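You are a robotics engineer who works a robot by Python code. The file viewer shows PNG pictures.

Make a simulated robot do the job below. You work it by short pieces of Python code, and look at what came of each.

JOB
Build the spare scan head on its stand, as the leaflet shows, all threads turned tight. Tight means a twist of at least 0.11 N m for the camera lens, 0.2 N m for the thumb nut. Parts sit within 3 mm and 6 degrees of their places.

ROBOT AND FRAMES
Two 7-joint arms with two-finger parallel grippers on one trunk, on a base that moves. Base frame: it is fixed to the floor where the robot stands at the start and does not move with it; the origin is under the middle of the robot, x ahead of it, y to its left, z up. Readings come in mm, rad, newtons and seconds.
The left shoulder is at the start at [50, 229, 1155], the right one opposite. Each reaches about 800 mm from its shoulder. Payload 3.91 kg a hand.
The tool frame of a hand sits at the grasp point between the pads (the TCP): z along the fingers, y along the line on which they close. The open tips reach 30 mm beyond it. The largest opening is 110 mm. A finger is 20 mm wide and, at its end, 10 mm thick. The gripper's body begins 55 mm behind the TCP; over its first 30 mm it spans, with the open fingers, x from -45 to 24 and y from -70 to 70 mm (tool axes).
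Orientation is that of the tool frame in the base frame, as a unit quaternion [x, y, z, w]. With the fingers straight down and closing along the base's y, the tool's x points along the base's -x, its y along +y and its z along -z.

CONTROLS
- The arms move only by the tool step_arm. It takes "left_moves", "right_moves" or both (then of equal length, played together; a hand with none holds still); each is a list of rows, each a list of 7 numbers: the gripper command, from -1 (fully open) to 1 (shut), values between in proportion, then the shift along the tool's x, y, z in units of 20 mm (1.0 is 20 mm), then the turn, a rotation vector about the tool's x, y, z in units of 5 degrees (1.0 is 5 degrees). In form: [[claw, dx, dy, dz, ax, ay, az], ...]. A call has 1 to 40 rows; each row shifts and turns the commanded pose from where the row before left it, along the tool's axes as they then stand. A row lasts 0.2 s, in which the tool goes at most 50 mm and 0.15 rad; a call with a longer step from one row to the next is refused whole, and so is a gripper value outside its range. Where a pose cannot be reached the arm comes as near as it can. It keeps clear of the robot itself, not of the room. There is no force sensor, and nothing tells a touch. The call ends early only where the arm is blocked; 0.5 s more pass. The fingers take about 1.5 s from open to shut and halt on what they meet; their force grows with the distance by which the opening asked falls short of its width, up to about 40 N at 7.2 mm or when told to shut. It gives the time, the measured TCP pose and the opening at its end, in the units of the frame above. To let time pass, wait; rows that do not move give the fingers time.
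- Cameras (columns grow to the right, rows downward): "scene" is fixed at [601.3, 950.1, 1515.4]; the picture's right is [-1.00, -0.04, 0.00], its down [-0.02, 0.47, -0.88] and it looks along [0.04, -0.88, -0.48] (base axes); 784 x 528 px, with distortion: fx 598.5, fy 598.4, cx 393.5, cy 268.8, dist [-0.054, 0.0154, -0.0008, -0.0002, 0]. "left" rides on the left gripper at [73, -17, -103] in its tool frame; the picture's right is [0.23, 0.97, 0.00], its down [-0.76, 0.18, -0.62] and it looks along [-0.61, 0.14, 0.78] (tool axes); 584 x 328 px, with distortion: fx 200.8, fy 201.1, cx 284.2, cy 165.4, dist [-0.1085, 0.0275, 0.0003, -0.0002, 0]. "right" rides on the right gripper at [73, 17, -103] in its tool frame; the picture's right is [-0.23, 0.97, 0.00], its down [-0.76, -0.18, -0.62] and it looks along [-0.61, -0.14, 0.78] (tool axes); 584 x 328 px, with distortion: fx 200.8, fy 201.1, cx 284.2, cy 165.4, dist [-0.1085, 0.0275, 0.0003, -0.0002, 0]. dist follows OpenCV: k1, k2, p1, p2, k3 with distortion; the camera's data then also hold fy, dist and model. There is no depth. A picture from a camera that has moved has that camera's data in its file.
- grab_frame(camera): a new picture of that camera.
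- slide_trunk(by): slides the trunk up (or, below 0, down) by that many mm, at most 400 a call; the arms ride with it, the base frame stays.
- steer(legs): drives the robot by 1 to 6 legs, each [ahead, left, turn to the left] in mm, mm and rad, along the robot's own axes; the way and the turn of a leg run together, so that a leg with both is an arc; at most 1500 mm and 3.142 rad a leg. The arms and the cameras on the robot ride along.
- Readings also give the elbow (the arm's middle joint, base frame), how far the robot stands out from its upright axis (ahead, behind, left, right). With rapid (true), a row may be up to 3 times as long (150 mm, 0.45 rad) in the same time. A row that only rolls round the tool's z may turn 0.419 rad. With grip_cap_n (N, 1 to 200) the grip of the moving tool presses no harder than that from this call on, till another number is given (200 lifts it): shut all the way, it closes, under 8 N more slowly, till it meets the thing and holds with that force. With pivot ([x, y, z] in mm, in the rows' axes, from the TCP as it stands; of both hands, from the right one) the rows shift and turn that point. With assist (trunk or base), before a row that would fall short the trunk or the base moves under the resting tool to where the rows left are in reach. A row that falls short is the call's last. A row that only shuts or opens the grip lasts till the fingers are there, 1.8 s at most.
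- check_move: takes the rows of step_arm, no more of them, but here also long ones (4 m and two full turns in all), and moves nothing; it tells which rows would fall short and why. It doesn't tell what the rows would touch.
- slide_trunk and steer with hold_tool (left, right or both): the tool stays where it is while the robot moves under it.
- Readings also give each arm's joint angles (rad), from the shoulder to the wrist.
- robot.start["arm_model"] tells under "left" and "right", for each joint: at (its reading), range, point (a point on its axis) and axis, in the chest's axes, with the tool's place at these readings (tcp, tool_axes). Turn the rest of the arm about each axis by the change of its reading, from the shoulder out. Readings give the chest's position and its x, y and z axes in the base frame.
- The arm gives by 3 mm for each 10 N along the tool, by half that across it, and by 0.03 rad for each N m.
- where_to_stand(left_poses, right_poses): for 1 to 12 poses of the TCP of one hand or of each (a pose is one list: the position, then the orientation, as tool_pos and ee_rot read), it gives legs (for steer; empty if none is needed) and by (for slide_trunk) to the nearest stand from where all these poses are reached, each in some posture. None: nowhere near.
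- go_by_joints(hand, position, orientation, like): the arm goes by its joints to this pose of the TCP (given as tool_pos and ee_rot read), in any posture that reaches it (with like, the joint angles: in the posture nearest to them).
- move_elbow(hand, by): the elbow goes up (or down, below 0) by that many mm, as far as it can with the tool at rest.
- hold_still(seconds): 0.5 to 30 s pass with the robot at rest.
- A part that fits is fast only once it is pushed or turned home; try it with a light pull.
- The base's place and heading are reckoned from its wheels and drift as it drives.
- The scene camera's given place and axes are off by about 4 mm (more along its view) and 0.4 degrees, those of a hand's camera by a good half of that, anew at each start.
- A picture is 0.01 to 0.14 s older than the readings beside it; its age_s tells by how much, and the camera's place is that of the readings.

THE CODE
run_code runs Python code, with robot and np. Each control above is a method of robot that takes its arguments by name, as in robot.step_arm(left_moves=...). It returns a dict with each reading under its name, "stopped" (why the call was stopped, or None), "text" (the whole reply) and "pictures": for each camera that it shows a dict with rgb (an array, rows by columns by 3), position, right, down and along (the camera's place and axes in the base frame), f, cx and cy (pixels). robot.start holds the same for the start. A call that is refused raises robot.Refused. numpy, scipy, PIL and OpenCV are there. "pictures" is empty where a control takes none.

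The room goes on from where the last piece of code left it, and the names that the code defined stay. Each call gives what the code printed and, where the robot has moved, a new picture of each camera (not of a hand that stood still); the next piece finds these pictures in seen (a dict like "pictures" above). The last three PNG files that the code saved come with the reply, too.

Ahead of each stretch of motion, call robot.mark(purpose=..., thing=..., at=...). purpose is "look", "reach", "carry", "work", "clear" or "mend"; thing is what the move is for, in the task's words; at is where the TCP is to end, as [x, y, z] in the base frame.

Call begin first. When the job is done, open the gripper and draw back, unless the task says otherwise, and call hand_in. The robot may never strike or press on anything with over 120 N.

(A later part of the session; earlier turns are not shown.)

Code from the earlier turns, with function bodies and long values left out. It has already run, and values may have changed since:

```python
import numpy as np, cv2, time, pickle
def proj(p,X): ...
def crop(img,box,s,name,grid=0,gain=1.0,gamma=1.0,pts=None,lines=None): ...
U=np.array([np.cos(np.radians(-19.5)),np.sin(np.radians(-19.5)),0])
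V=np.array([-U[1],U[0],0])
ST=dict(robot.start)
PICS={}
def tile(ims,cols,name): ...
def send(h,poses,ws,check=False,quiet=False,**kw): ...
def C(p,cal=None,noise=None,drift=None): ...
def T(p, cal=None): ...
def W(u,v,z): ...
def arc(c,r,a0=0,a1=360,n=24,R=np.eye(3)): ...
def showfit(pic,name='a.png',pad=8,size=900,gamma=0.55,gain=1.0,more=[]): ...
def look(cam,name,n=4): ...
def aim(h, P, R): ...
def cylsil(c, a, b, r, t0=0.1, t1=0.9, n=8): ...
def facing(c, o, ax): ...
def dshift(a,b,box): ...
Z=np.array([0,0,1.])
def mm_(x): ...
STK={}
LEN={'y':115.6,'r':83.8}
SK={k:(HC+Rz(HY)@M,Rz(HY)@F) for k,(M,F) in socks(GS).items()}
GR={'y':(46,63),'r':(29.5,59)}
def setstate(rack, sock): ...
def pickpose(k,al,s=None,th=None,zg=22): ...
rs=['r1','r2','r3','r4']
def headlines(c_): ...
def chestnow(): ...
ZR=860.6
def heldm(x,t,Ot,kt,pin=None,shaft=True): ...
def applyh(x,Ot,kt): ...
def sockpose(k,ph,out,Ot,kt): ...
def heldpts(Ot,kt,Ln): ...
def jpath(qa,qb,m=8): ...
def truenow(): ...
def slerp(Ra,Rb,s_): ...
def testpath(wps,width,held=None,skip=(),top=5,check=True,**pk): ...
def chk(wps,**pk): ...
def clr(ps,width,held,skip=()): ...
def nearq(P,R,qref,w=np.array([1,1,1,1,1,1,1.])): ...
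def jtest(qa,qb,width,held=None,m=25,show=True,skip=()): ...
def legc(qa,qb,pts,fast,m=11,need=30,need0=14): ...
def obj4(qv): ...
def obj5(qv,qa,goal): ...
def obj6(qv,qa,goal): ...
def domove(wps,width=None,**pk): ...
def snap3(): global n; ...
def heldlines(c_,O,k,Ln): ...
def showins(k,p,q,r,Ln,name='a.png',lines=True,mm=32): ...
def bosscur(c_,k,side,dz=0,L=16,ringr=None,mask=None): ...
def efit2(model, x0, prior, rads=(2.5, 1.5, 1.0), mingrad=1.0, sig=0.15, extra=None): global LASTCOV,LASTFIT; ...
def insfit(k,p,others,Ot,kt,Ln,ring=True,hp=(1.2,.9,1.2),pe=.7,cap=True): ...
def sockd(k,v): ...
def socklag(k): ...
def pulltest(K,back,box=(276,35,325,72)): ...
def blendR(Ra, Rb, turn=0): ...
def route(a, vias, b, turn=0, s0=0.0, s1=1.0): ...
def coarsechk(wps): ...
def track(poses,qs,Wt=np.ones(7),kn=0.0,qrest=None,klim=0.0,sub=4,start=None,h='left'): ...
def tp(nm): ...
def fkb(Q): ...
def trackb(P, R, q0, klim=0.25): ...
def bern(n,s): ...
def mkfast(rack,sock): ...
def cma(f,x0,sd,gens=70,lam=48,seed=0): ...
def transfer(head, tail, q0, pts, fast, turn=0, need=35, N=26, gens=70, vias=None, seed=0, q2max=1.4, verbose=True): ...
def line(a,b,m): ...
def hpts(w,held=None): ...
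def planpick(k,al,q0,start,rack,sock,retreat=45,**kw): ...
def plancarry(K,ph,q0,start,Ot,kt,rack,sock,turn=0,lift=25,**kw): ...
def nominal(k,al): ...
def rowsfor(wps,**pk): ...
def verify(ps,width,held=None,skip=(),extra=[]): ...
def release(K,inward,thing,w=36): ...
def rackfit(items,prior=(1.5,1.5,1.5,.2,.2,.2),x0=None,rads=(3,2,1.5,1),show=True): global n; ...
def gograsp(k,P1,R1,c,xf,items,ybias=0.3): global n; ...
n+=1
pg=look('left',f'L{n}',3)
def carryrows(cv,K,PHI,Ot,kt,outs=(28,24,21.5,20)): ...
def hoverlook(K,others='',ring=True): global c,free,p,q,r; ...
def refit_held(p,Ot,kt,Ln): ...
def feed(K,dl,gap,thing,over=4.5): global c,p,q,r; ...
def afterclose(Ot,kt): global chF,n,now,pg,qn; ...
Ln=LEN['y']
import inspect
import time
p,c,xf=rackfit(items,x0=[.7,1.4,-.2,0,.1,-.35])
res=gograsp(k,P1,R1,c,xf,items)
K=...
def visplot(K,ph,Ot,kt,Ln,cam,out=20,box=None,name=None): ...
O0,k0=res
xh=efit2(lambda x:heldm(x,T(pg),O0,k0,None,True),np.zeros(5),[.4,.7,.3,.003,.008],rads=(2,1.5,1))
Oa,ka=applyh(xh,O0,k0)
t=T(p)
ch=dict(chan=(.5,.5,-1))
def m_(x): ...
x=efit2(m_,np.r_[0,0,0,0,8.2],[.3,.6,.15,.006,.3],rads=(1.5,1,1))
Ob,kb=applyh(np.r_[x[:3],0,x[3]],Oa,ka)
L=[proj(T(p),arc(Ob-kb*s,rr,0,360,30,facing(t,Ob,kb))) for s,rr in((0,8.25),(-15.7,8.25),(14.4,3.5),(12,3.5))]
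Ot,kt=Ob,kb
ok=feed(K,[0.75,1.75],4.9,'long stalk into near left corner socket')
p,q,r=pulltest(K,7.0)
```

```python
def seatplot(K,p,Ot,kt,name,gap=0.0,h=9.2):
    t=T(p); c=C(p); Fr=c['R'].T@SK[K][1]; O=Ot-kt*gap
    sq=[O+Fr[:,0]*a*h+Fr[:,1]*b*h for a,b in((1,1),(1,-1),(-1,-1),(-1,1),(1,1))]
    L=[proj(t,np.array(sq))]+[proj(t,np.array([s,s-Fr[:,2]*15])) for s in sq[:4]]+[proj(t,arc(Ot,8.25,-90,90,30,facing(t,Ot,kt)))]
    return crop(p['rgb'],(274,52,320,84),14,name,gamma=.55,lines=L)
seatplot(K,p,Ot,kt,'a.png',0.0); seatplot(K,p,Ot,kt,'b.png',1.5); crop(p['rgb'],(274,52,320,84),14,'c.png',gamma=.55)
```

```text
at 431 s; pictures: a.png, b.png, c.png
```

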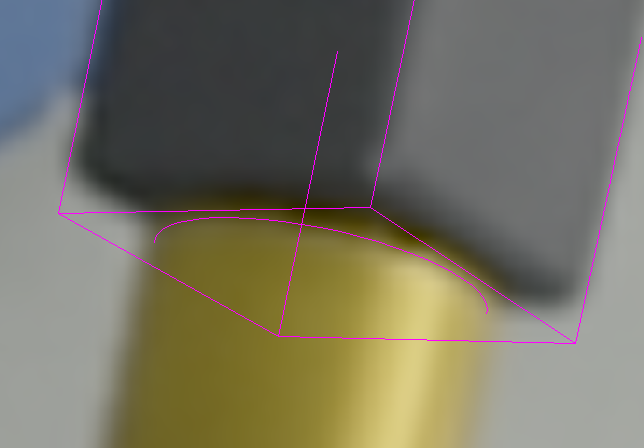

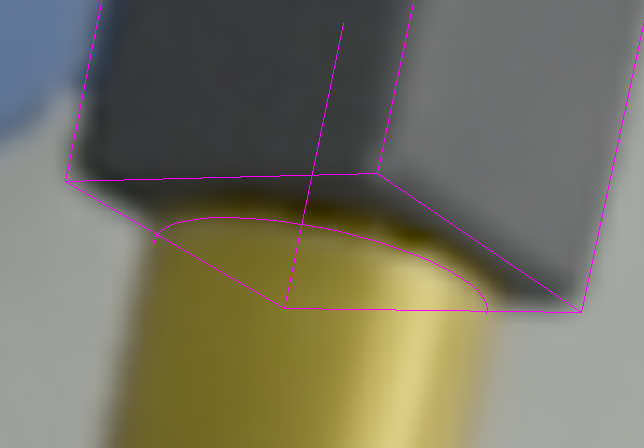

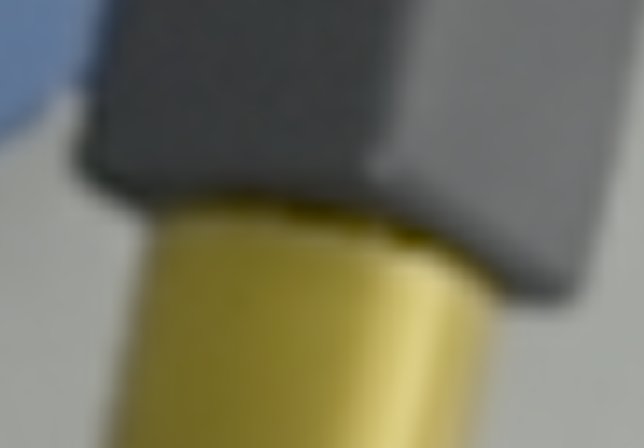

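```python
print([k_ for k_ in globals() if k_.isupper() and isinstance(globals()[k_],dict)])
P139=[v for kk,v in globals().items() if isinstance(v,dict) and 'L139' in v]
print(len(P139))
DB=[v for v in P139 if isinstance(v['L139'],dict)][0]
seatplot('FL',DB['L139'],np.array([41.09,0.47,42.28]),np.array([-.89,0,-.456]),'a.png',0.0); seatplot('FL',DB['L139'],np.array([41.09,0.47,42.28]),np.array([-.89,0,-.456]),'b.png',1.0)
crop(DB['L139']['rgb'],(274,52,320,84),14,'c.png',gamma=.55)
```

```text
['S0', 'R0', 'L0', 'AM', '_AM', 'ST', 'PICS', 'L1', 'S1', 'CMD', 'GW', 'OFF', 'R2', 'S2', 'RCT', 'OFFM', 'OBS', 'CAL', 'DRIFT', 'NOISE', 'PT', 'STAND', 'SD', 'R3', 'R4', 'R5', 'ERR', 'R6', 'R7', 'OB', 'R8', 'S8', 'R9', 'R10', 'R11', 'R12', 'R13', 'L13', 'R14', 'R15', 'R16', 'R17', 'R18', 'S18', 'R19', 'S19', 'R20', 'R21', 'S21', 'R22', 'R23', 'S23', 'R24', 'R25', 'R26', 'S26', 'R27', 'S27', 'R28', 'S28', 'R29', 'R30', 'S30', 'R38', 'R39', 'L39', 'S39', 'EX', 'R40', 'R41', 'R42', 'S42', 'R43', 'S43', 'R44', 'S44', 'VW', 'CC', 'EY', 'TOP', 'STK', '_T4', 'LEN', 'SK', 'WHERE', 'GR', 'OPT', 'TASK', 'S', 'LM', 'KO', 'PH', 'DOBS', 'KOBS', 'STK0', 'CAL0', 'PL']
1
at 431 s; pictures: a.png, b.png, c.png
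```

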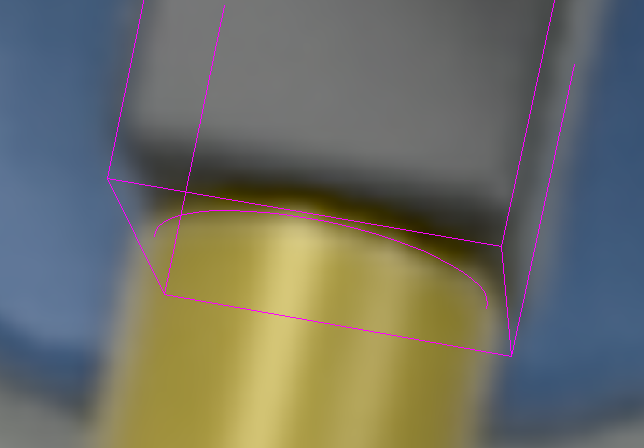

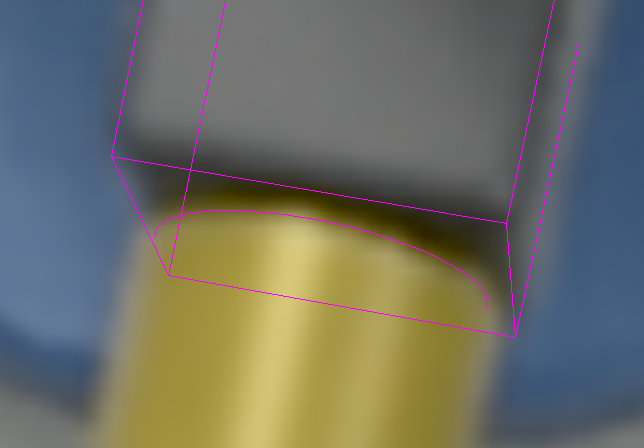

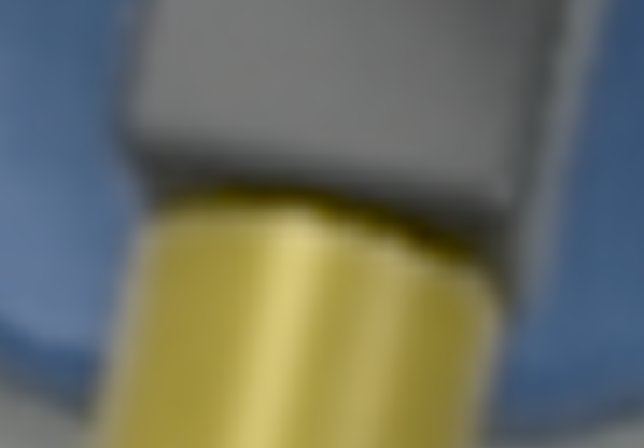

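```python
GR['r']=(31,60)
qn=np.array(ST['left_joint angles']); chF=chestnow(); now=truenow()
sock=['NR','FR','FL','NL']; rack=list(rs); k='r1'
print(np.round(qn,2)); PK=[]
for AL_ in(125,145,165,185):
    t0=time.time(); F,cvv,Q=planpick(k,AL_,qn,now,rack,sock,gens=60); PK.append((F,AL_,cvv,Q)); print(AL_,round(F),round(time.time()-t0))
```

```text
[ 1.39  1.86 -1.89  1.97 -0.72  1.11 -0.68]
cost 701 L 322.0 rot 151.0 twist -140 joint path 2.8 least margins [1.54 0.47 0.26 0.62 2.14 0.49 2.27] q2 max 2.1 arm cl 92.0 {'mg': 3}
   end q [ 0.98  1.83 -2.29  1.38  0.42  1.2   0.46] elbow [ 360.  538. 1263.] path [[587, 349, 1014], [600, 397, 1033], [571, 451, 1036], [532, 508, 1026], [506, 556, 1001], [506, 566, 948]]
125 701 12
cost 858 L 305.0 rot 159.0 twist -153 joint path 2.6 least margins [1.54 0.38 0.15 0.62 2.14 0.64 2.31] q2 max 2.19 arm cl 101.0 {'mg': 174, 'cl': 7}
   end q [ 1.25  2.06 -2.42  1.61  0.48  0.88  0.51] elbow [ 286.  531. 1267.] path [[587, 349, 1014], [592, 399, 1024], [564, 444, 1025], [528, 497, 1020], [500, 544, 1001], [491, 551, 949]]
145 858 11
cost 958 L 333.0 rot 219.0 twist -169 joint path 4.4 least margins [1.48 0.36 0.23 0.62 1.55 0.38 1.63] q2 max 2.21 arm cl 49.0 {'mg': 34, 'cl': 2, 'q2': 4}
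   end q [ 0.78  1.93 -2.28  1.84  1.31  0.95  0.01] elbow [ 344.  533. 1297.] path [[587, 349, 1014], [596, 379, 1039], [567, 415, 1056], [517, 462, 1055], [475, 510, 1024], [473, 526, 953]]
165 958 12
cost 5489 L 548.0 rot 228.0 twist 174 joint path 6.5 least margins [1.19 0.37 0.56 0.27 1.53 0.62 0.  ] q2 max 2.19 arm cl 101.0 {'mg': 576, 'err': 2952, 'cl': 317}
   end q [ 0.08  1.81 -1.78  2.05 -1.22 -1.24 -3.  ] elbow [ 412.  527. 1293.] path [[587, 349, 1014], [646, 363, 1062], [715, 360, 1071], [762, 351, 1074], [730, 367, 1060], [544, 461, 968]]
185 5489 14
at 431 s; pictures: none, as the robot has not moved
```

```python
def nomheld(k,AL):
    P1,R1=pickpose(k,AL); return P1,R1,R1.T@(np.r_[STK[k][:2],ZR]-P1),R1.T@Z
F,AL,cv,Q=PK[0]; P1,R1,On,kn=nomheld(k,AL); print(On,kn)
for ph,tn in((20,0),(20,1),(20,-1),(-20,0)):
    t0=time.time(); F2,cvv,Q2=plancarry('R',ph,Q[-1],(P1,R1),On,kn,rs[1:],sock,gens=60,lift=70,turn=tn,vias=[W(560,430,1150),W(600,230,1230),W(660,60,1160)]); print(ph,tn,round(F2),round(time.time()-t0))
```

```text
[26.85  0.   37.5 ] [-0.87  0.   -0.5 ]
cost 1379 L 614.0 rot 118.0 twist 34 joint path 4.4 least margins [1.5  0.52 0.29 0.69 1.55 0.42 0.32] q2 max 2.05 arm cl 82.0 {'err': 211}
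   end q [ 1.42  0.75 -1.38  1.76 -1.31  1.55  2.62] elbow [ 626.  362. 1204.] path [[539, 517, 973], [591, 414, 1058], [620, 296, 1122], [641, 175, 1157], [663, 73, 1153], [683, 16, 1102]]
20 0 1379 21
cost 7213 L 627.0 rot 391.0 twist 394 joint path 6.0 least margins [1.42 0.48 0.29 0.51 1.4  0.26 0.  ] q2 max 2.09 arm cl 48.0 {'mg': 527, 'err': 5004, 'cl': 3}
   end q [ 1.17  0.68 -1.06  1.77 -1.46  1.75 -3.  ] elbow [ 621.  350. 1152.] path [[539, 517, 973], [576, 404, 1058], [606, 278, 1132], [626, 160, 1172], [643, 68, 1165], [675, 18, 1104]]
20 1 7213 20
cost 6068 L 651.0 rot 735.0 twist -326 joint path 8.1 least margins [1.23 0.49 0.29 0.57 1.67 0.4  0.  ] q2 max 2.07 arm cl 95.0 {'mg': 292, 'err': 3233, 'cl': 132}
   end q [ 1.6   0.76 -1.62  1.76 -1.19  1.42  2.58] elbow [ 627.  364. 1243.] path [[539, 517, 973], [583, 405, 1069], [635, 257, 1134], [665, 141, 1182], [670, 75, 1193], [679, 27, 1118]]
20 -1 6068 19
cost 1609 L 721.0 rot 96.0 twist 26 joint path 4.5 least margins [1.28 0.42 0.29 0.28 1.54 0.62 2.34] q2 max 2.15 arm cl 100.0 {'err': 211, 'cl': 59}
   end q [ 1.61  0.84 -1.63  2.23  1.25 -1.33  0.34] elbow [ 616.  385. 1245.] path [[539, 517, 973], [630, 404, 1033], [730, 312, 1114], [776, 208, 1174], [752, 97, 1180], [685, 19, 1110]]
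-20 0 1609 19
at 431 s; pictures: none, as the robot has not moved
```

```python
setstate(rack,sock); ps=rowsfor(cv+[(P1-R1[:,2]*50,R1)]); ok,cl=verify(ps,36,extra=[(P1,R1),(P1+Z*40,R1),(P1+Z*70,R1)],skip=(k,)); print(ok,cl,len(ps))
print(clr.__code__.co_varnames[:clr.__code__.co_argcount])
print(socklag('NL'))
```

```text
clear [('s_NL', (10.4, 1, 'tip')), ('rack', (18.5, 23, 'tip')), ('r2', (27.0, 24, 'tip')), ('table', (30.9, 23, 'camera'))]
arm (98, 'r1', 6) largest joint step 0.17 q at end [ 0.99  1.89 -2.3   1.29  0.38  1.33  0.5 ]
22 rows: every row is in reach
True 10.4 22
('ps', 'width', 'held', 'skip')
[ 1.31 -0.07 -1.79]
at 431 s; pictures: scene
```

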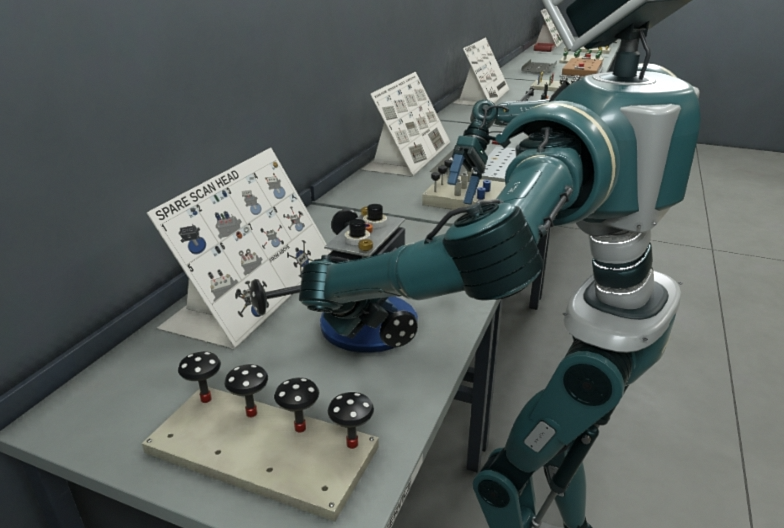

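```python
release(K,1.7,'long stalk in near left corner socket')
robot.mark(purpose='reach',thing='first short stalk',at=[float(x) for x in aim('left',P1,R1)[0]])
send('left',ps,[36]*len(ps))
items=[('r1',55),('r2',55)]
p,c,xf=rackfit(items,x0=[.7,.5,-.4,0,.1,-.2])
```

```text
left t=436.8 P=[681.5 339.4 928. ] err=[ 0.89 -0.51  0.4 ] rot_err(deg,tool)=[0.29 0.24 0.02] fk-cmd=[1.28 0.95 1.21] w=35.4 q=[ 1.03  1.9  -2.32  1.28  0.34  1.32  0.52] elbow=[514.8, 390.1, 1273.1] chest=[235.3, -60.3, 1240.1] stopped=None
147 pose fix [ 2.28  1.66 -0.78  0.07  0.14 -0.19]
at 437 s; pictures: scene, left, a.png
```

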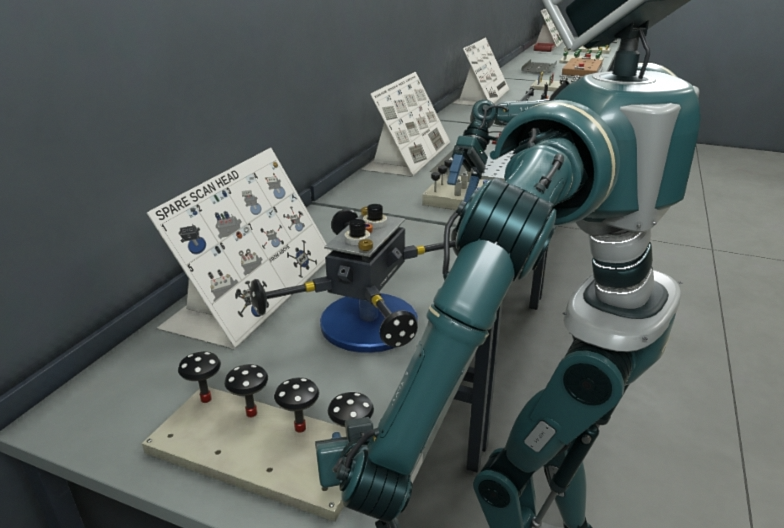

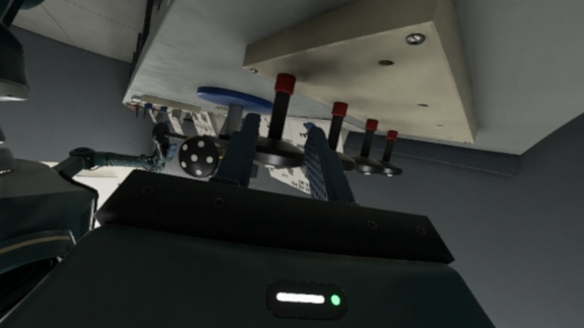

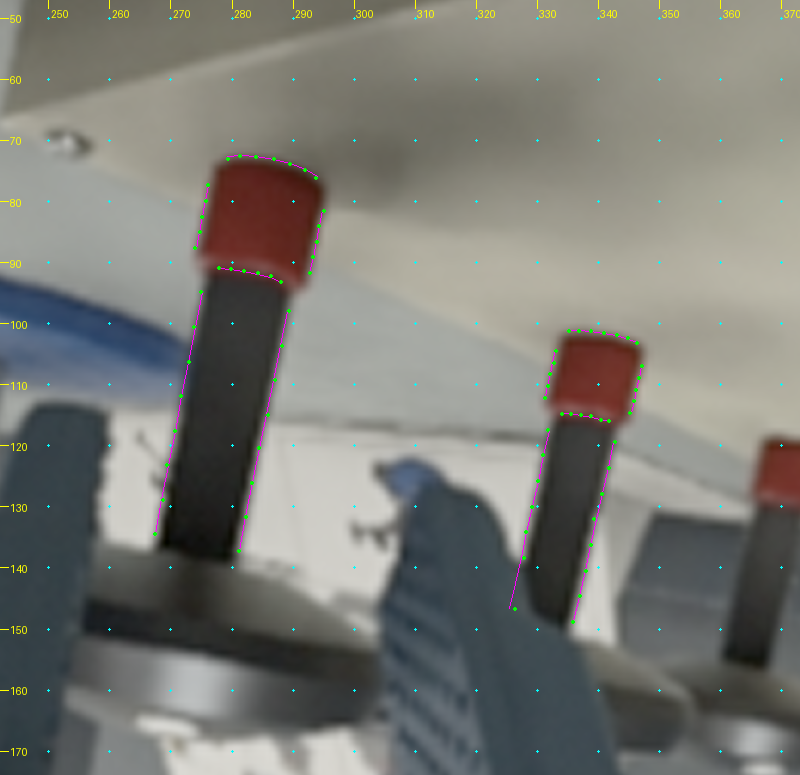

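```python
O1=np.r_[STK[k][:2],ZR]
def circ(O,rr): return np.array([O+rr*(U*np.cos(a)+V*np.sin(a)) for a in np.linspace(0,2*np.pi,50)])
L=[proj(c,circ(O1+Z*s,rr)) for s,rr in((55,6.25),(60,6.25),(67.3,6.25),(67.3,33),(75,33))]
crop(p['rgb'],(225,115,325,185),11,'a.png',gamma=.6,lines=L); crop(p['rgb'],(225,115,325,185),11,'b.png',gamma=.6)
print(c['position'][2]-ZR, np.linalg.norm((c['position']-O1)[:2]))
```

```text
55.82469091069754 187.00376855855382
at 437 s; pictures: a.png, b.png
```

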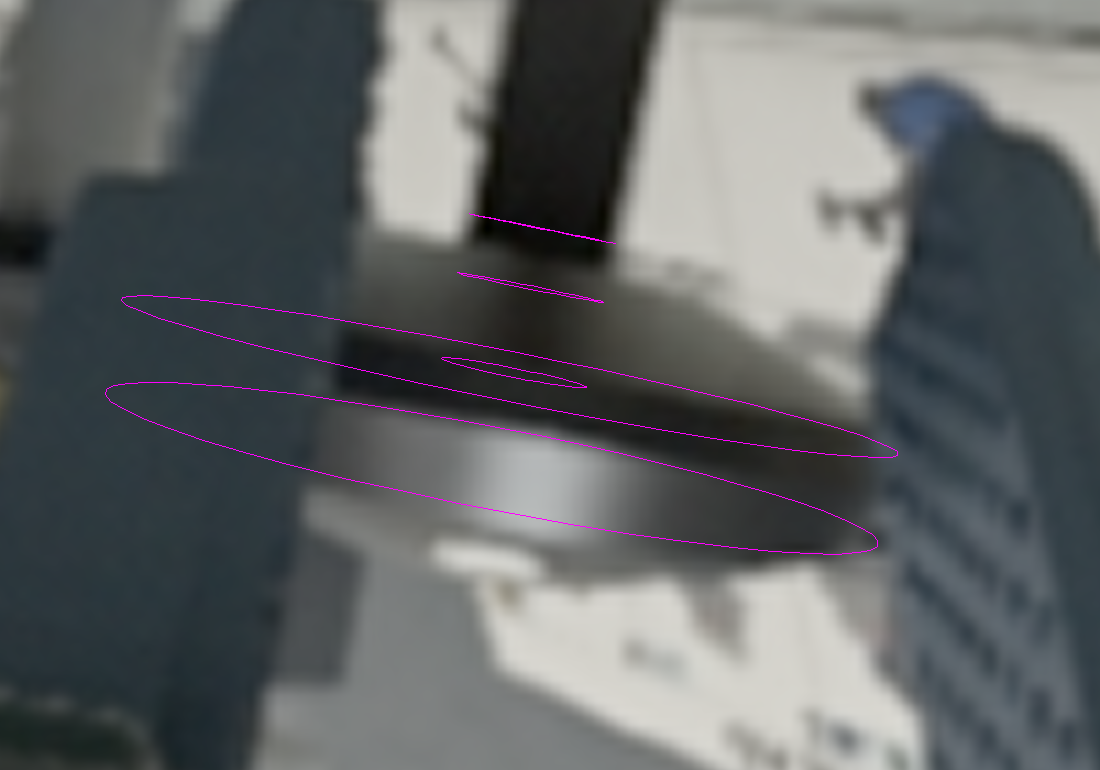

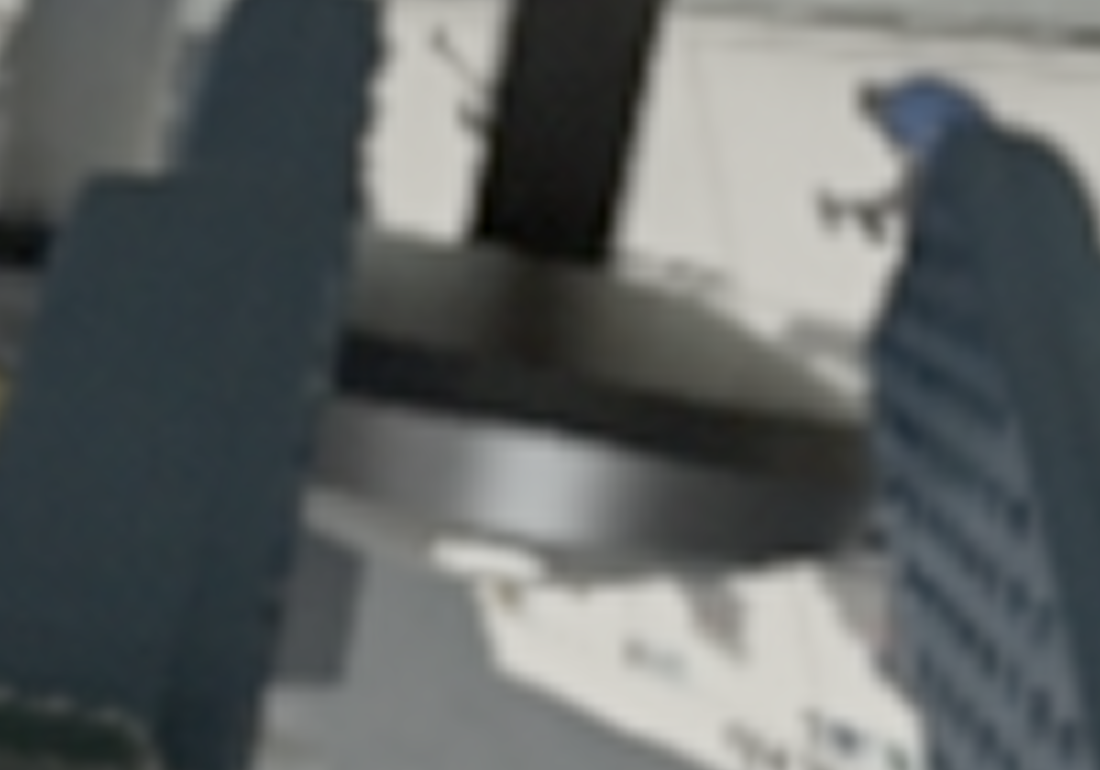

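```python
items=[('r1',24),('r2',45)]
res=gograsp(k,P1,R1,c,xf,items); print(res)
```

```text
148 pose fix [ 2.37  1.35 -1.09  0.07  0.17 -0.13]
grip point in tool [ 0.3   1.3  22.09]
left t=438.9 P=[689.5 297.  903.7] err=[0.65 0.06 0.16] rot_err(deg,tool)=[0.21 0.04 0.15] fk-cmd=[0.6  1.69 1.93] w=12.9 q=[ 1.05  1.85 -2.32  1.38  0.38  1.18  0.48] elbow=[525.9, 382.4, 1261.7] chest=[235.3, -60.2, 1240.1] stopped=None
(array([27.09,  0.59, 37.68]), array([-0.86, -0.  , -0.5 ]))
at 439 s; pictures: scene, left, a.png
```

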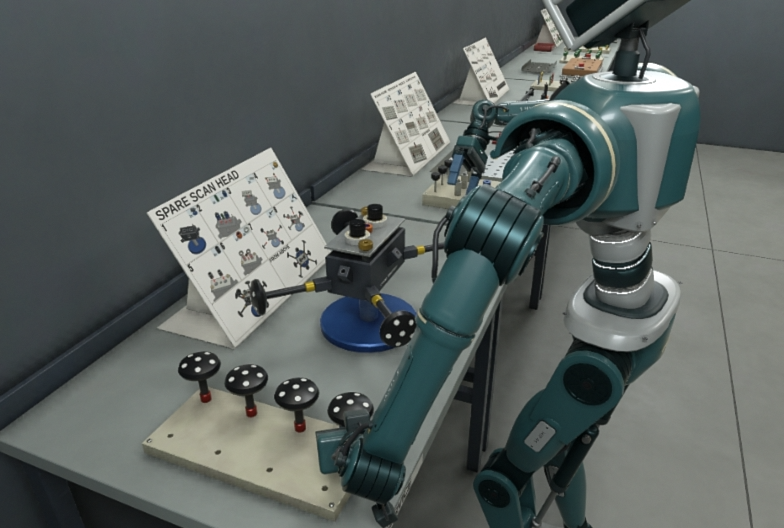

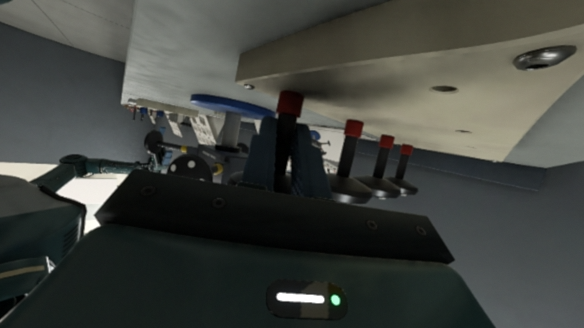

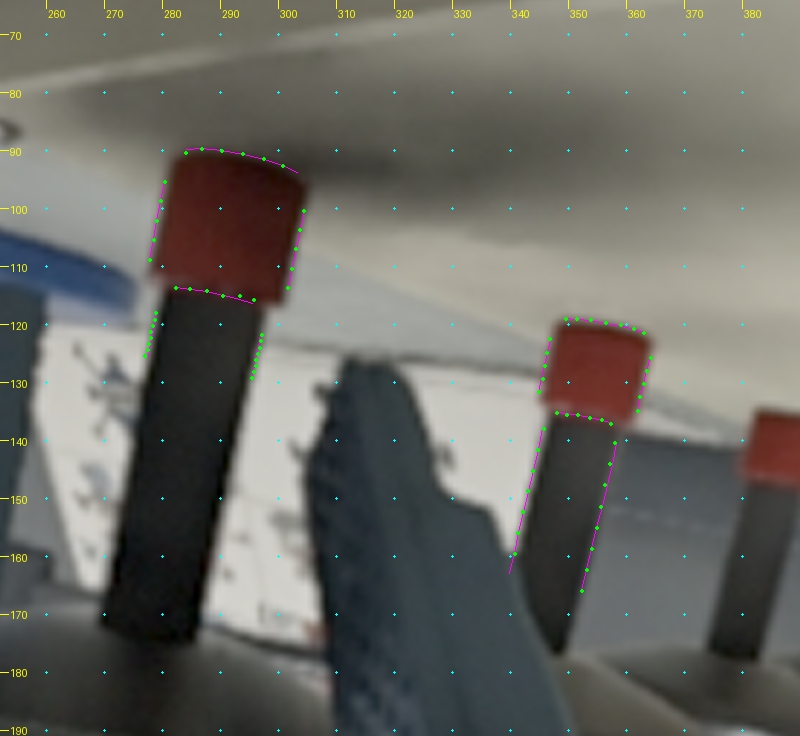

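```python
def afterclose_r(O0,k0):
    global n,pg,qn,chF,now
    n+=1; pg=look('left',f'L{n}',3); t=T(pg); ch=dict(chan=(1,-.5,-.5))
    def m_(x):
        O,k_=applyh(np.r_[x[:3],0,x[3]],O0,k0); F=facing(t,O,k_)
        return [(a,b,ch) for a,b in cylsil(t,O,O+k_*15.7,x[4],.15,.85,n=8)]+[(t,arc(O,x[4],-45,45,8,F),ch),(t,arc(O+k_*15.7,x[4],-40,40,8,F),ch)]
    x=efit2(m_,np.r_[0,0,0,0,8.25],[.4,.7,.3,.004,.3],rads=(2,1.5,1)); O,k_=applyh(np.r_[x[:3],0,x[3]],O0,k0); print('in hand',x,O,k_*100)
    showfit(pg['name'],'a.png',size=600,pad=14)
    qn=np.array(ST['left_joint angles']); chF=chestnow(); now=truenow(); return O,k_
Ot,kt=afterclose_r(*res); K='R'; Ln=LEN['r']; CAND=[]
for ph in(20,10):
    F2,cvv,Q2=plancarry(K,ph,qn,now,Ot,kt,rs[1:],sock,gens=70,lift=70,vias=[W(590,414,1058),W(630,230,1150),W(663,73,1153)]); CAND.append((F2,ph,cvv))
```

```text
in hand [ 0.57 -0.35  0.21  0.    8.27] [27.66  0.24 37.89] [-86.44  -0.22 -50.29]
cost 1429 L 614.0 rot 120.0 twist 34 joint path 4.2 least margins [1.45 0.51 0.24 0.66 1.58 0.46 0.33] q2 max 2.06 arm cl 87.0 {'mg': 15, 'err': 252}
   end q [ 1.46  0.75 -1.45  1.76 -1.28  1.51  2.61] elbow [ 627.  362. 1217.] path [[538, 516, 974], [586, 404, 1063], [612, 284, 1126], [635, 167, 1159], [662, 70, 1155], [683, 16, 1104]]
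cost 1524 L 631.0 rot 158.0 twist 32 joint path 4.3 least margins [1.04 0.51 0.24 0.7  1.7  0.47 0.25] q2 max 2.06 arm cl 73.0 {'mg': 26, 'err': 252}
   end q [ 1.9   0.75 -1.99  1.89 -1.17  1.12  2.71] elbow [ 617.  367. 1310.] path [[538, 516, 974], [591, 399, 1068], [647, 289, 1143], [685, 177, 1174], [696, 75, 1156], [686, 16, 1100]]
at 439 s; pictures: a.png
```

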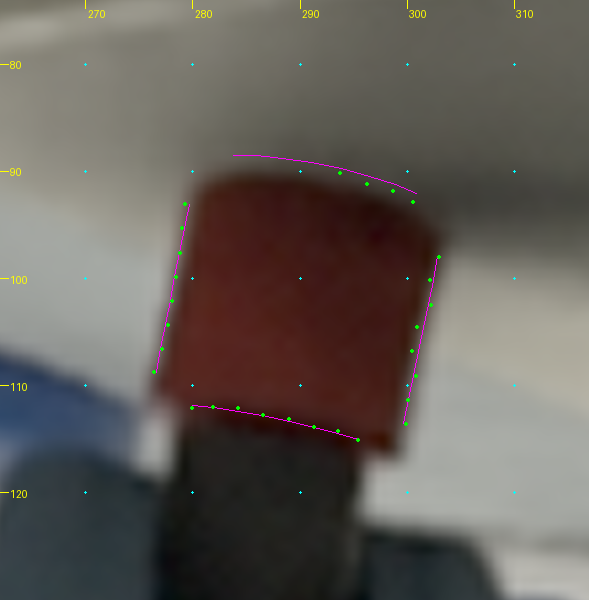

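```python
Ot=np.array([27.0,0.28,37.65])
PHI=CAND[0][1]; cv=CAND[0][2]; setstate(rs[1:],sock); held=heldpts(Ot,kt,Ln); ps=carryrows(cv,K,PHI,Ot,kt); ok,cl=verify(ps,13,held,skip=('boss','rack','table'))
print(ok,cl,len(ps))
print(clr(ps[:-6],13,held,('rack','table'))[:5])
```

```text
clear [('head', (17.6, 27, 'held')), ('mod1', (19.7, 27, 'held')), ('r2', (25.0, 2, 'held')), ('s_NL', (34.3, 9, 'held'))]
arm (88, 'lens1', 25) largest joint step 0.2 q at end [ 1.45  0.7  -1.39  1.74 -1.29  1.56  2.65]
27 rows: every row is in reach
True 17.6 27
[('r2', (25.0, 2, 'held')), ('s_NL', (34.2, 9, 'held')), ('mod1', (37.7, 21, 'held')), ('boss', (38.9, 21, 'held')), ('studs', (39.5, 12, 'held'))]
at 439 s; pictures: scene
```

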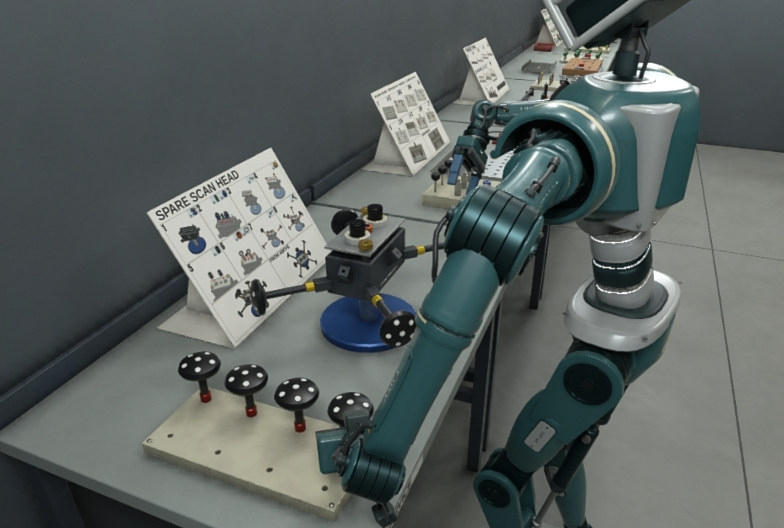

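```python
print(clr([aim('left',*sockpose(K,PHI,o,Ot,kt)) for o in(5,0)],36,None,('boss',))[:4])
robot.mark(purpose='carry',thing='short stalk to right mid socket',at=[float(x) for x in ps[-1][0]])
send('left',ps,[0]*len(ps)); hoverlook(K)
```

```text
[('s_NL', (-1.4, 1, 'tip')), ('head', (7.9, 1, 'tip')), ('mod1', (20.1, 2, 'finger')), ('studs', (28.8, 2, 'finger'))]
left t=444.5 P=[ 650.7 -211.3 1070.8] err=[-0.08 -0.82  0.55] rot_err(deg,tool)=[ 0.1  -0.27 -0.11] fk-cmd=[0.43 0.17 0.75] w=12.9 q=[ 1.52  0.71 -1.47  1.74 -1.24  1.51  2.64] elbow=[716.3, 108.7, 1224.9] chest=[235.6, -60.4, 1235.4] stopped=None
150 by the readings [-0.89 -0.35  5.54] err [0.27 0.28 0.64]
at 445 s; pictures: scene, left, a.png
```

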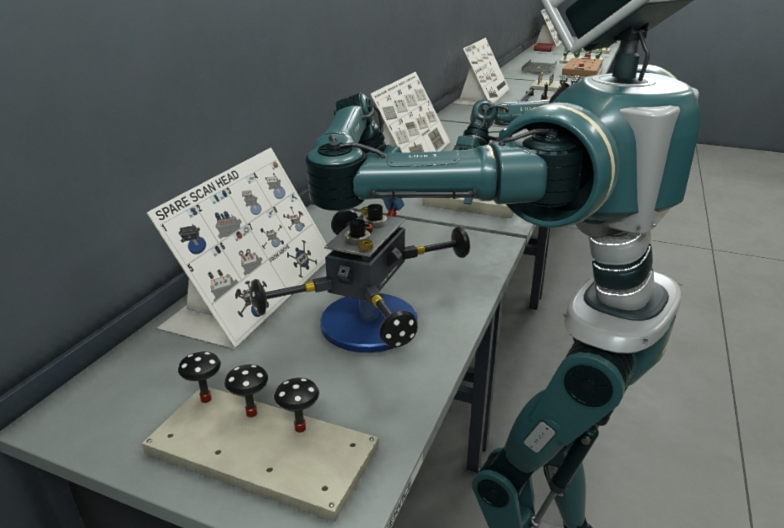

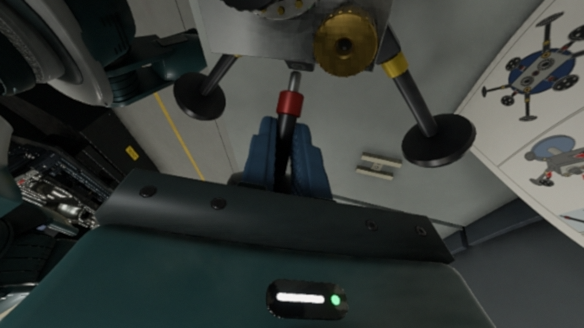

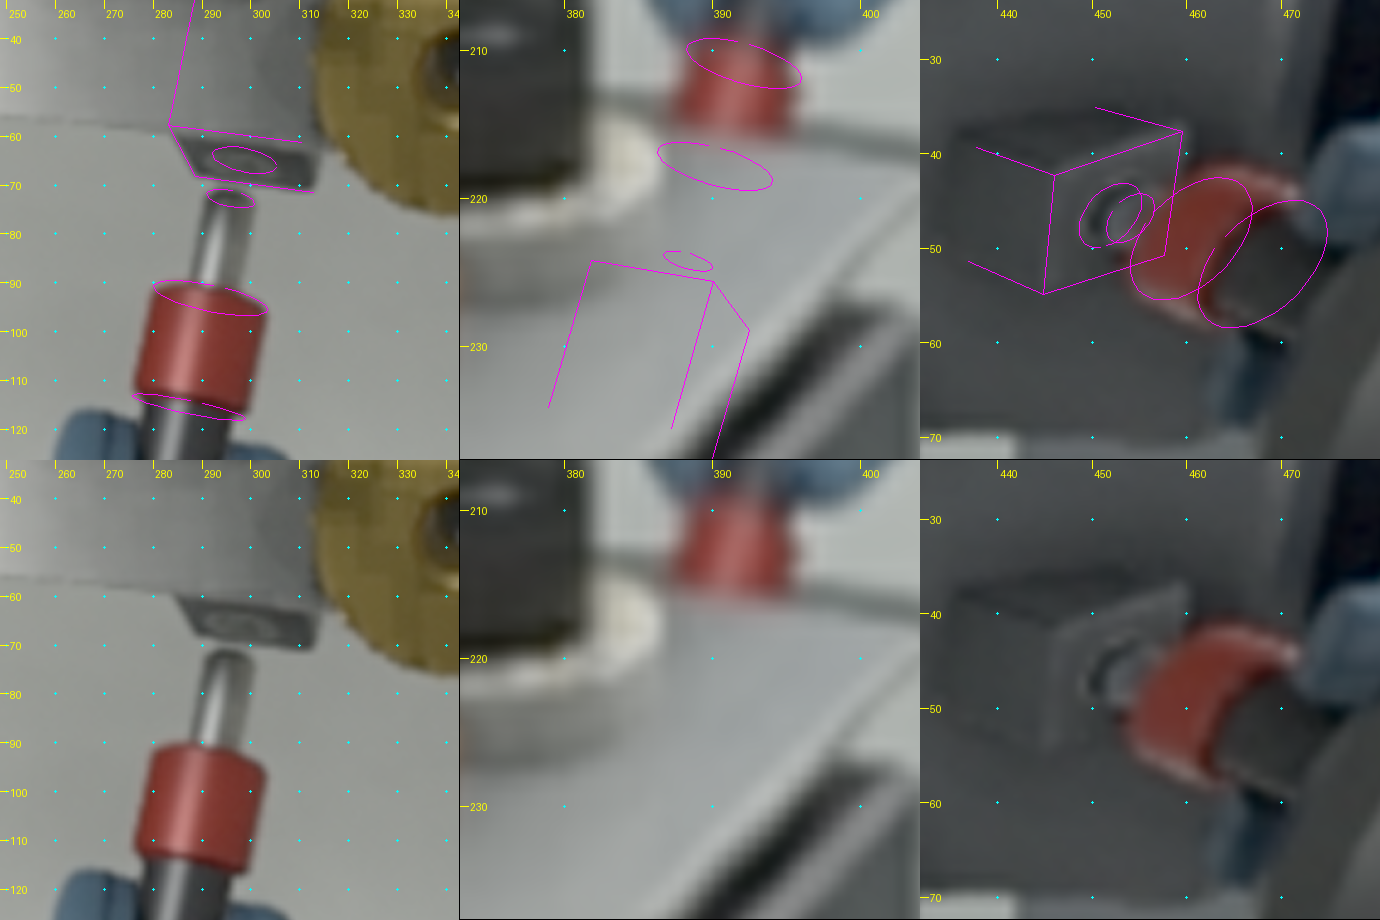

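```python
Ot0,kt0=Ot.copy(),kt.copy()
Ot,kt=refit_held(p,Ot0,kt0,Ln); print(Ot,kt*100)
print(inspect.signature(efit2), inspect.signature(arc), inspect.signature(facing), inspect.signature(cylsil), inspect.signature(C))
tip,ax,cI,O2,k2=insfit(K,p,[r],Ot,kt,Ln,ring=True)
showfit(p['name'],'a.png',size=700,pad=8); showfit(r['name'],'b.png',size=700,pad=6)
```

```text
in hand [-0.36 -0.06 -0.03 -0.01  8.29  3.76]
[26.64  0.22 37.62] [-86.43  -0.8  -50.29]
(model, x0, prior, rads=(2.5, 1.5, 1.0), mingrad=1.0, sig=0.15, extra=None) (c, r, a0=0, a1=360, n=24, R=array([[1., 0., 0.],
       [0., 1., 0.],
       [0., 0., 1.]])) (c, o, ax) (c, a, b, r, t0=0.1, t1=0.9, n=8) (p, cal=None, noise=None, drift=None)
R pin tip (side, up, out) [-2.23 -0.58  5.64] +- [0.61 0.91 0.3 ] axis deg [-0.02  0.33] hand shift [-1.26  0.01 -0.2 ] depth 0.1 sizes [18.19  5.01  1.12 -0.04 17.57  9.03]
at 445 s; pictures: a.png, b.png
```

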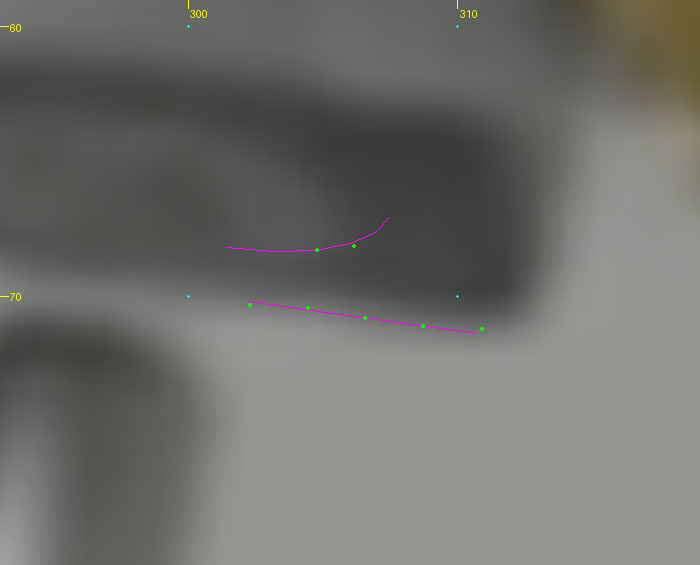

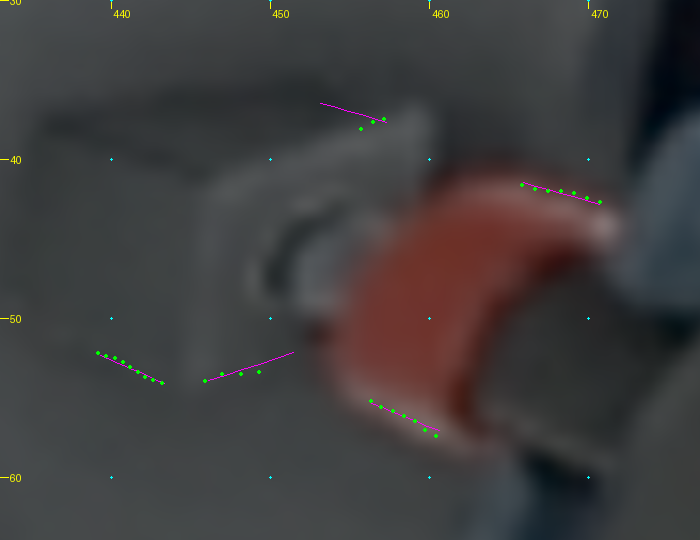

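```python
def seg(a,b,n=8,t0=.12,t1=.88): return a+np.outer(np.linspace(t0,t1,n),b-a)
def face(K,h):
    M,Fr=SK[K]; return [M+Fr[:,0]*a*h+Fr[:,1]*b*h for a,b in((1,1),(1,-1),(-1,-1),(-1,1))]
def shifted(cam,dx,dy):
    c_=dict(cam); c_['cx']=cam['cx']+dx; c_['cy']=cam['cy']+dy; return c_
def movedcam(cam,d):
    c_=dict(cam); c_['position']=np.asarray(cam['position'])+d; return c_
def sockimg(K,pic,x0=(0,0),rads=(2,1.5,1)):
    c0=C(pic); M,Fr=SK[K]
    def m_(x):
        c_=shifted(c0,x[0],x[1]); f=face(K,x[2])
        return [(c_,seg(f[i],f[(i+1)%4])) for i in range(4)]+[(c_,arc(M,x[3],0,345,20,Fr))]
    return efit2(m_,np.r_[x0,8.8,3.8],[2,2,.5,.6],rads=rads)
r0=PICS['R146']; xr=sockimg('R',r0,(1,0)); print(xr); showfit('R146','a.png',size=600,pad=6)
print('right cam shift',dshift('R146',f'R{n}',(330,0,430,100)), proj(C(r),SK['R'][0][None])-proj(C(r0),SK['R'][0][None]))
M,Fr=SK[K]
def m_(x):
    c_=movedcam(c,Fr@x[:3]); f=face(K,x[3])
    return [(c_,seg(f[0],f[1],6,.35,.85)),(c_,seg(f[2],f[3],6,.15,.65)),(c_,seg(f[1],f[2],12)),(c_,arc(M,x[4],0,345,24,Fr))]
x=efit2(m_,np.r_[0,0,0,9,5.2],[1,1,1,.4,.5],rads=(1.5,1,1)); print(x); showfit(p['name'],'b.png',size=800,pad=6)
```

```text
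[-0.02 -0.33  9.52  3.71]
right cam shift (array([-0.24,  0.35], dtype=float32), 0.9773) [[-0.69  0.68]]
[-0.41 -0.24  0.01  9.6   5.69]
at 445 s; pictures: a.png, b.png
```

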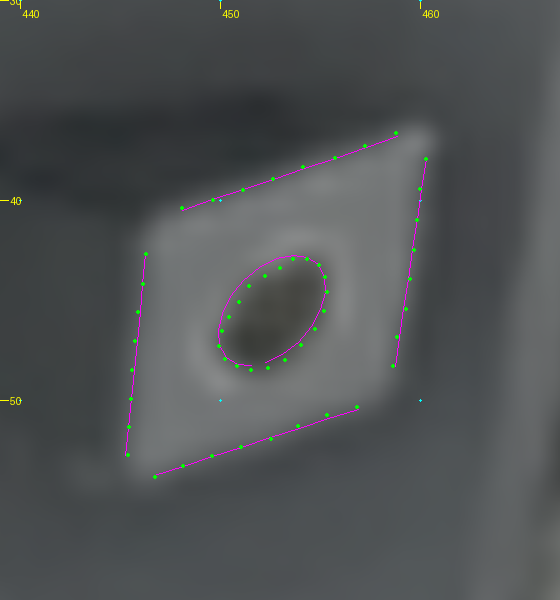

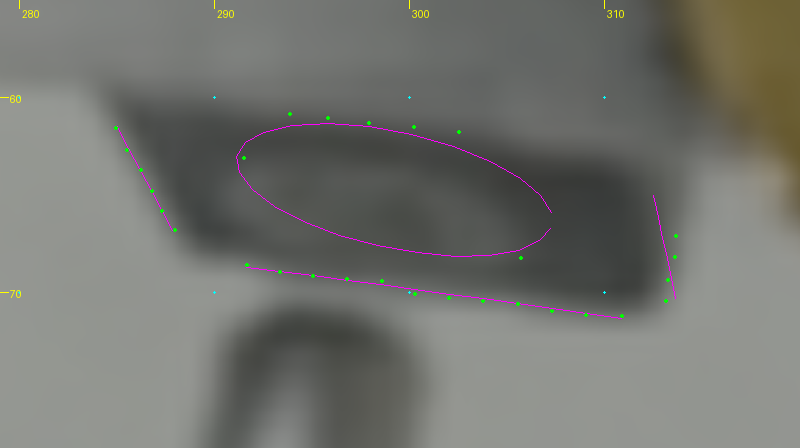

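```python
def midfit(K,p,ringc,Ot,kt,other=None,off=(0,0),edges='lf',r0=5.0,mg=.4,show=True):
    c=C(p); M,Fr=SK[K]; from scipy.optimize import least_squares
    d0=least_squares(lambda d:np.r_[(proj(movedcam(c,Fr@d),M[None])[0]-ringc)*10,d],np.zeros(3)).x
    O=c['P']+c['R']@Ot; kk=c['R']@kt; ch=dict(chan=(1,-.5,-.5))
    def m_(x):
        d=Fr@x[:3]; c_=movedcam(c,d); f=face(K,x[3]); out=[(c_,arc(M,x[4],0,345,24,Fr))]
        if 'l' in edges: out+=[(c_,seg(f[0],f[1],6,.35,.85))]
        if 'r' in edges: out+=[(c_,seg(f[2],f[3],6,.15,.65))]
        if 'f' in edges: out+=[(c_,seg(f[1],f[2],12))]
        if other is not None:
            o=shifted(C(other),off[0]+x[5],off[1]+x[6]); F_=facing(o,O+d,kk)
            out+=[(a,b,ch) for a,b in cylsil(o,O+d,O+d+kk*15.7,x[7],.15,.85,n=8)]+[(o,arc(O+d,x[7],-60,60,10,F_),ch),(o,arc(O+d+kk*15.7,x[7],-60,60,10,F_),ch)]
        return out
    x=efit2(m_,np.r_[d0,9.1,r0,0,0,8.4],[1.2,1.2,1.2,.3,.4,.15,.15,.5],rads=(1,.8,.7),mingrad=mg)
    tip=Fr.T@(O+Fr@x[:3]-kk*14.4-M); print('start',d0,'fit',x,'tip',tip,'axis deg',np.degrees(Fr.T@kk)[:2])
    if show:
        showfit(p['name'],'a.png',size=700,pad=6)
        if other is not None: showfit(other['name'],'b.png',size=600,pad=8)
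    return tip
off=xr[:2]+np.array([-0.24,0.35])-np.array([-0.69,0.68])
print(off)
tip=midfit('R',p,np.array([297.7,65.8]),Ot,kt,r,off)
print('rays',Fr.T@((M-c['position'])/np.linalg.norm(M-c['position'])),Fr.T@((M-C(r)['position'])/np.linalg.norm(M-C(r)['position'])),np.linalg.norm(M-C(r)['position']))
```

```text
[ 0.43 -0.66]
start [ 0.57  0.1  -0.65] fit [ 0.67  0.72  0.01  8.88  4.75 -0.    0.02  9.38] tip [-0.26  0.21  5.89] axis deg [-0.02  0.34]
rays [-0.21 -0.92 -0.34] [ 0.34  0.5  -0.8 ] 409.4693288810458
at 445 s; pictures: a.png, b.png
```

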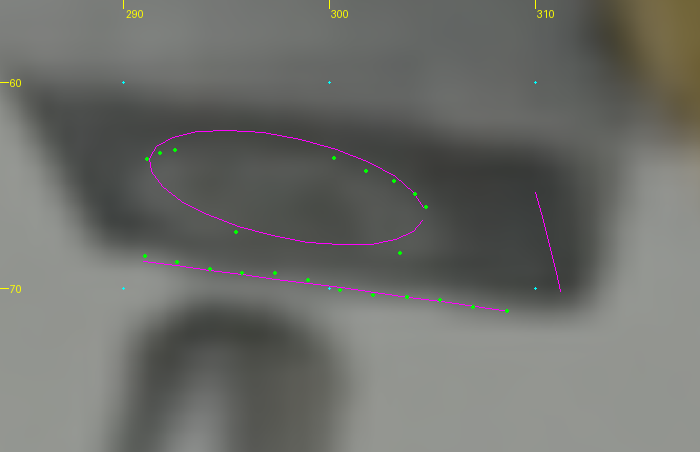

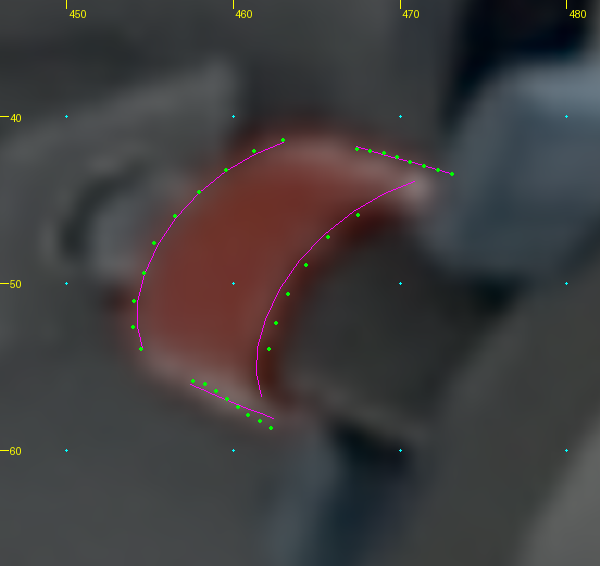

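```python
ok=feed(K,[0.5,0.0],5.8,'short stalk into right mid socket'); print(ok)
```

```text
lag at 3 mm [ 0.25  0.36 -1.71]
lag [-0.22  0.24  6.38]
151 shoulder [0.19 0.13 2.1 ]
True
at 447 s; pictures: scene, left, a.png
```

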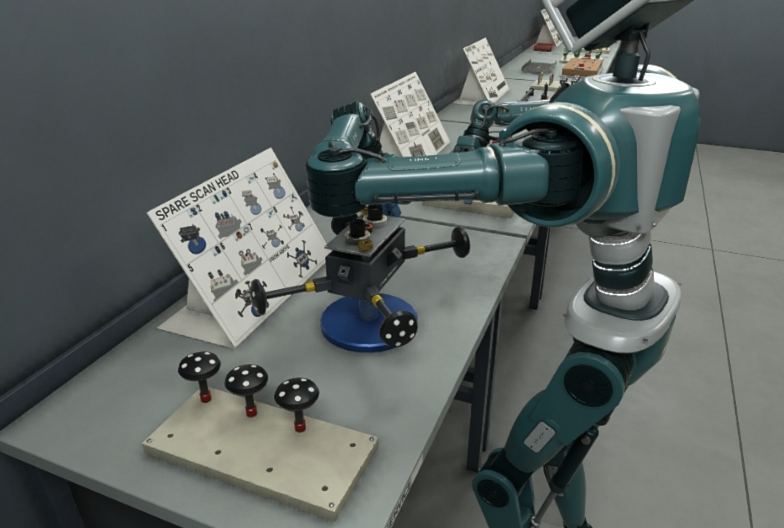

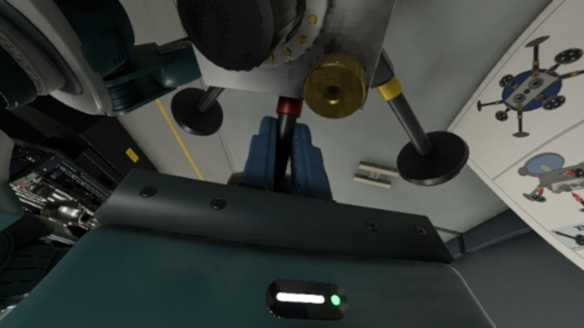

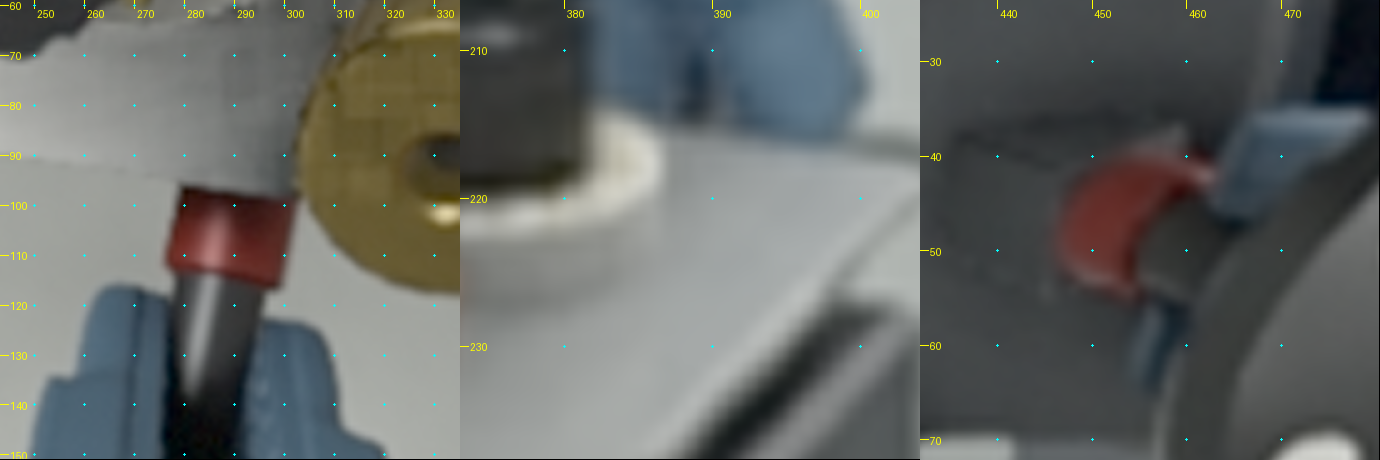

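```python
def colfit(K,pic,off,out0,Ot,kt,c):
    M,Fr=SK[K]; o=shifted(C(pic),*off); ch=dict(chan=(1,-.5,-.5)); kk=Fr[:,2]
    def m_(x):
        O=M+Fr@np.r_[x[0],0,x[1]]; F_=facing(o,O,kk)
        return [(a,b,ch) for a,b in cylsil(o,O,O+kk*15.7,x[2],.15,.7,n=8)]+[(o,arc(O,x[2],-60,60,10,F_),ch),(o,arc(O+kk*15.7,x[2],-60,60,10,F_),ch)]
    return efit2(m_,np.r_[0,out0,9.0],[1.5,3,.5],rads=(1.2,.8,.7),mingrad=.4)
sh=dshift('R150','R151',(330,0,420,100))[0]; pr=(proj(C(r),M[None])-proj(C(PICS['R150']),M[None]))[0]; print(sh,pr)
print('before',colfit(K,PICS['R150'],off,20,Ot,kt,c),'after',colfit(K,r,off+sh-pr,1,Ot,kt,c)); showfit(r['name'],'b.png',size=600,pad=8)
p0=PICS['L150']; print('moved by readings',Fr.T@(C(p)['P']-C(p0)['P']), 'raw',Fr.T@(np.array(p['P'])-np.array(p0['P'])))
L=headlines() if callable(headlines) and headlines.__code__.co_argcount==0 else None
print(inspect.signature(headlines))
```

```text
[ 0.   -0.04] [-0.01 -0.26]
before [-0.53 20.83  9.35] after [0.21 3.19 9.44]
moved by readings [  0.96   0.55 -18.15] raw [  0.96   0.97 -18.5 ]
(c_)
at 447 s; pictures: b.png
```

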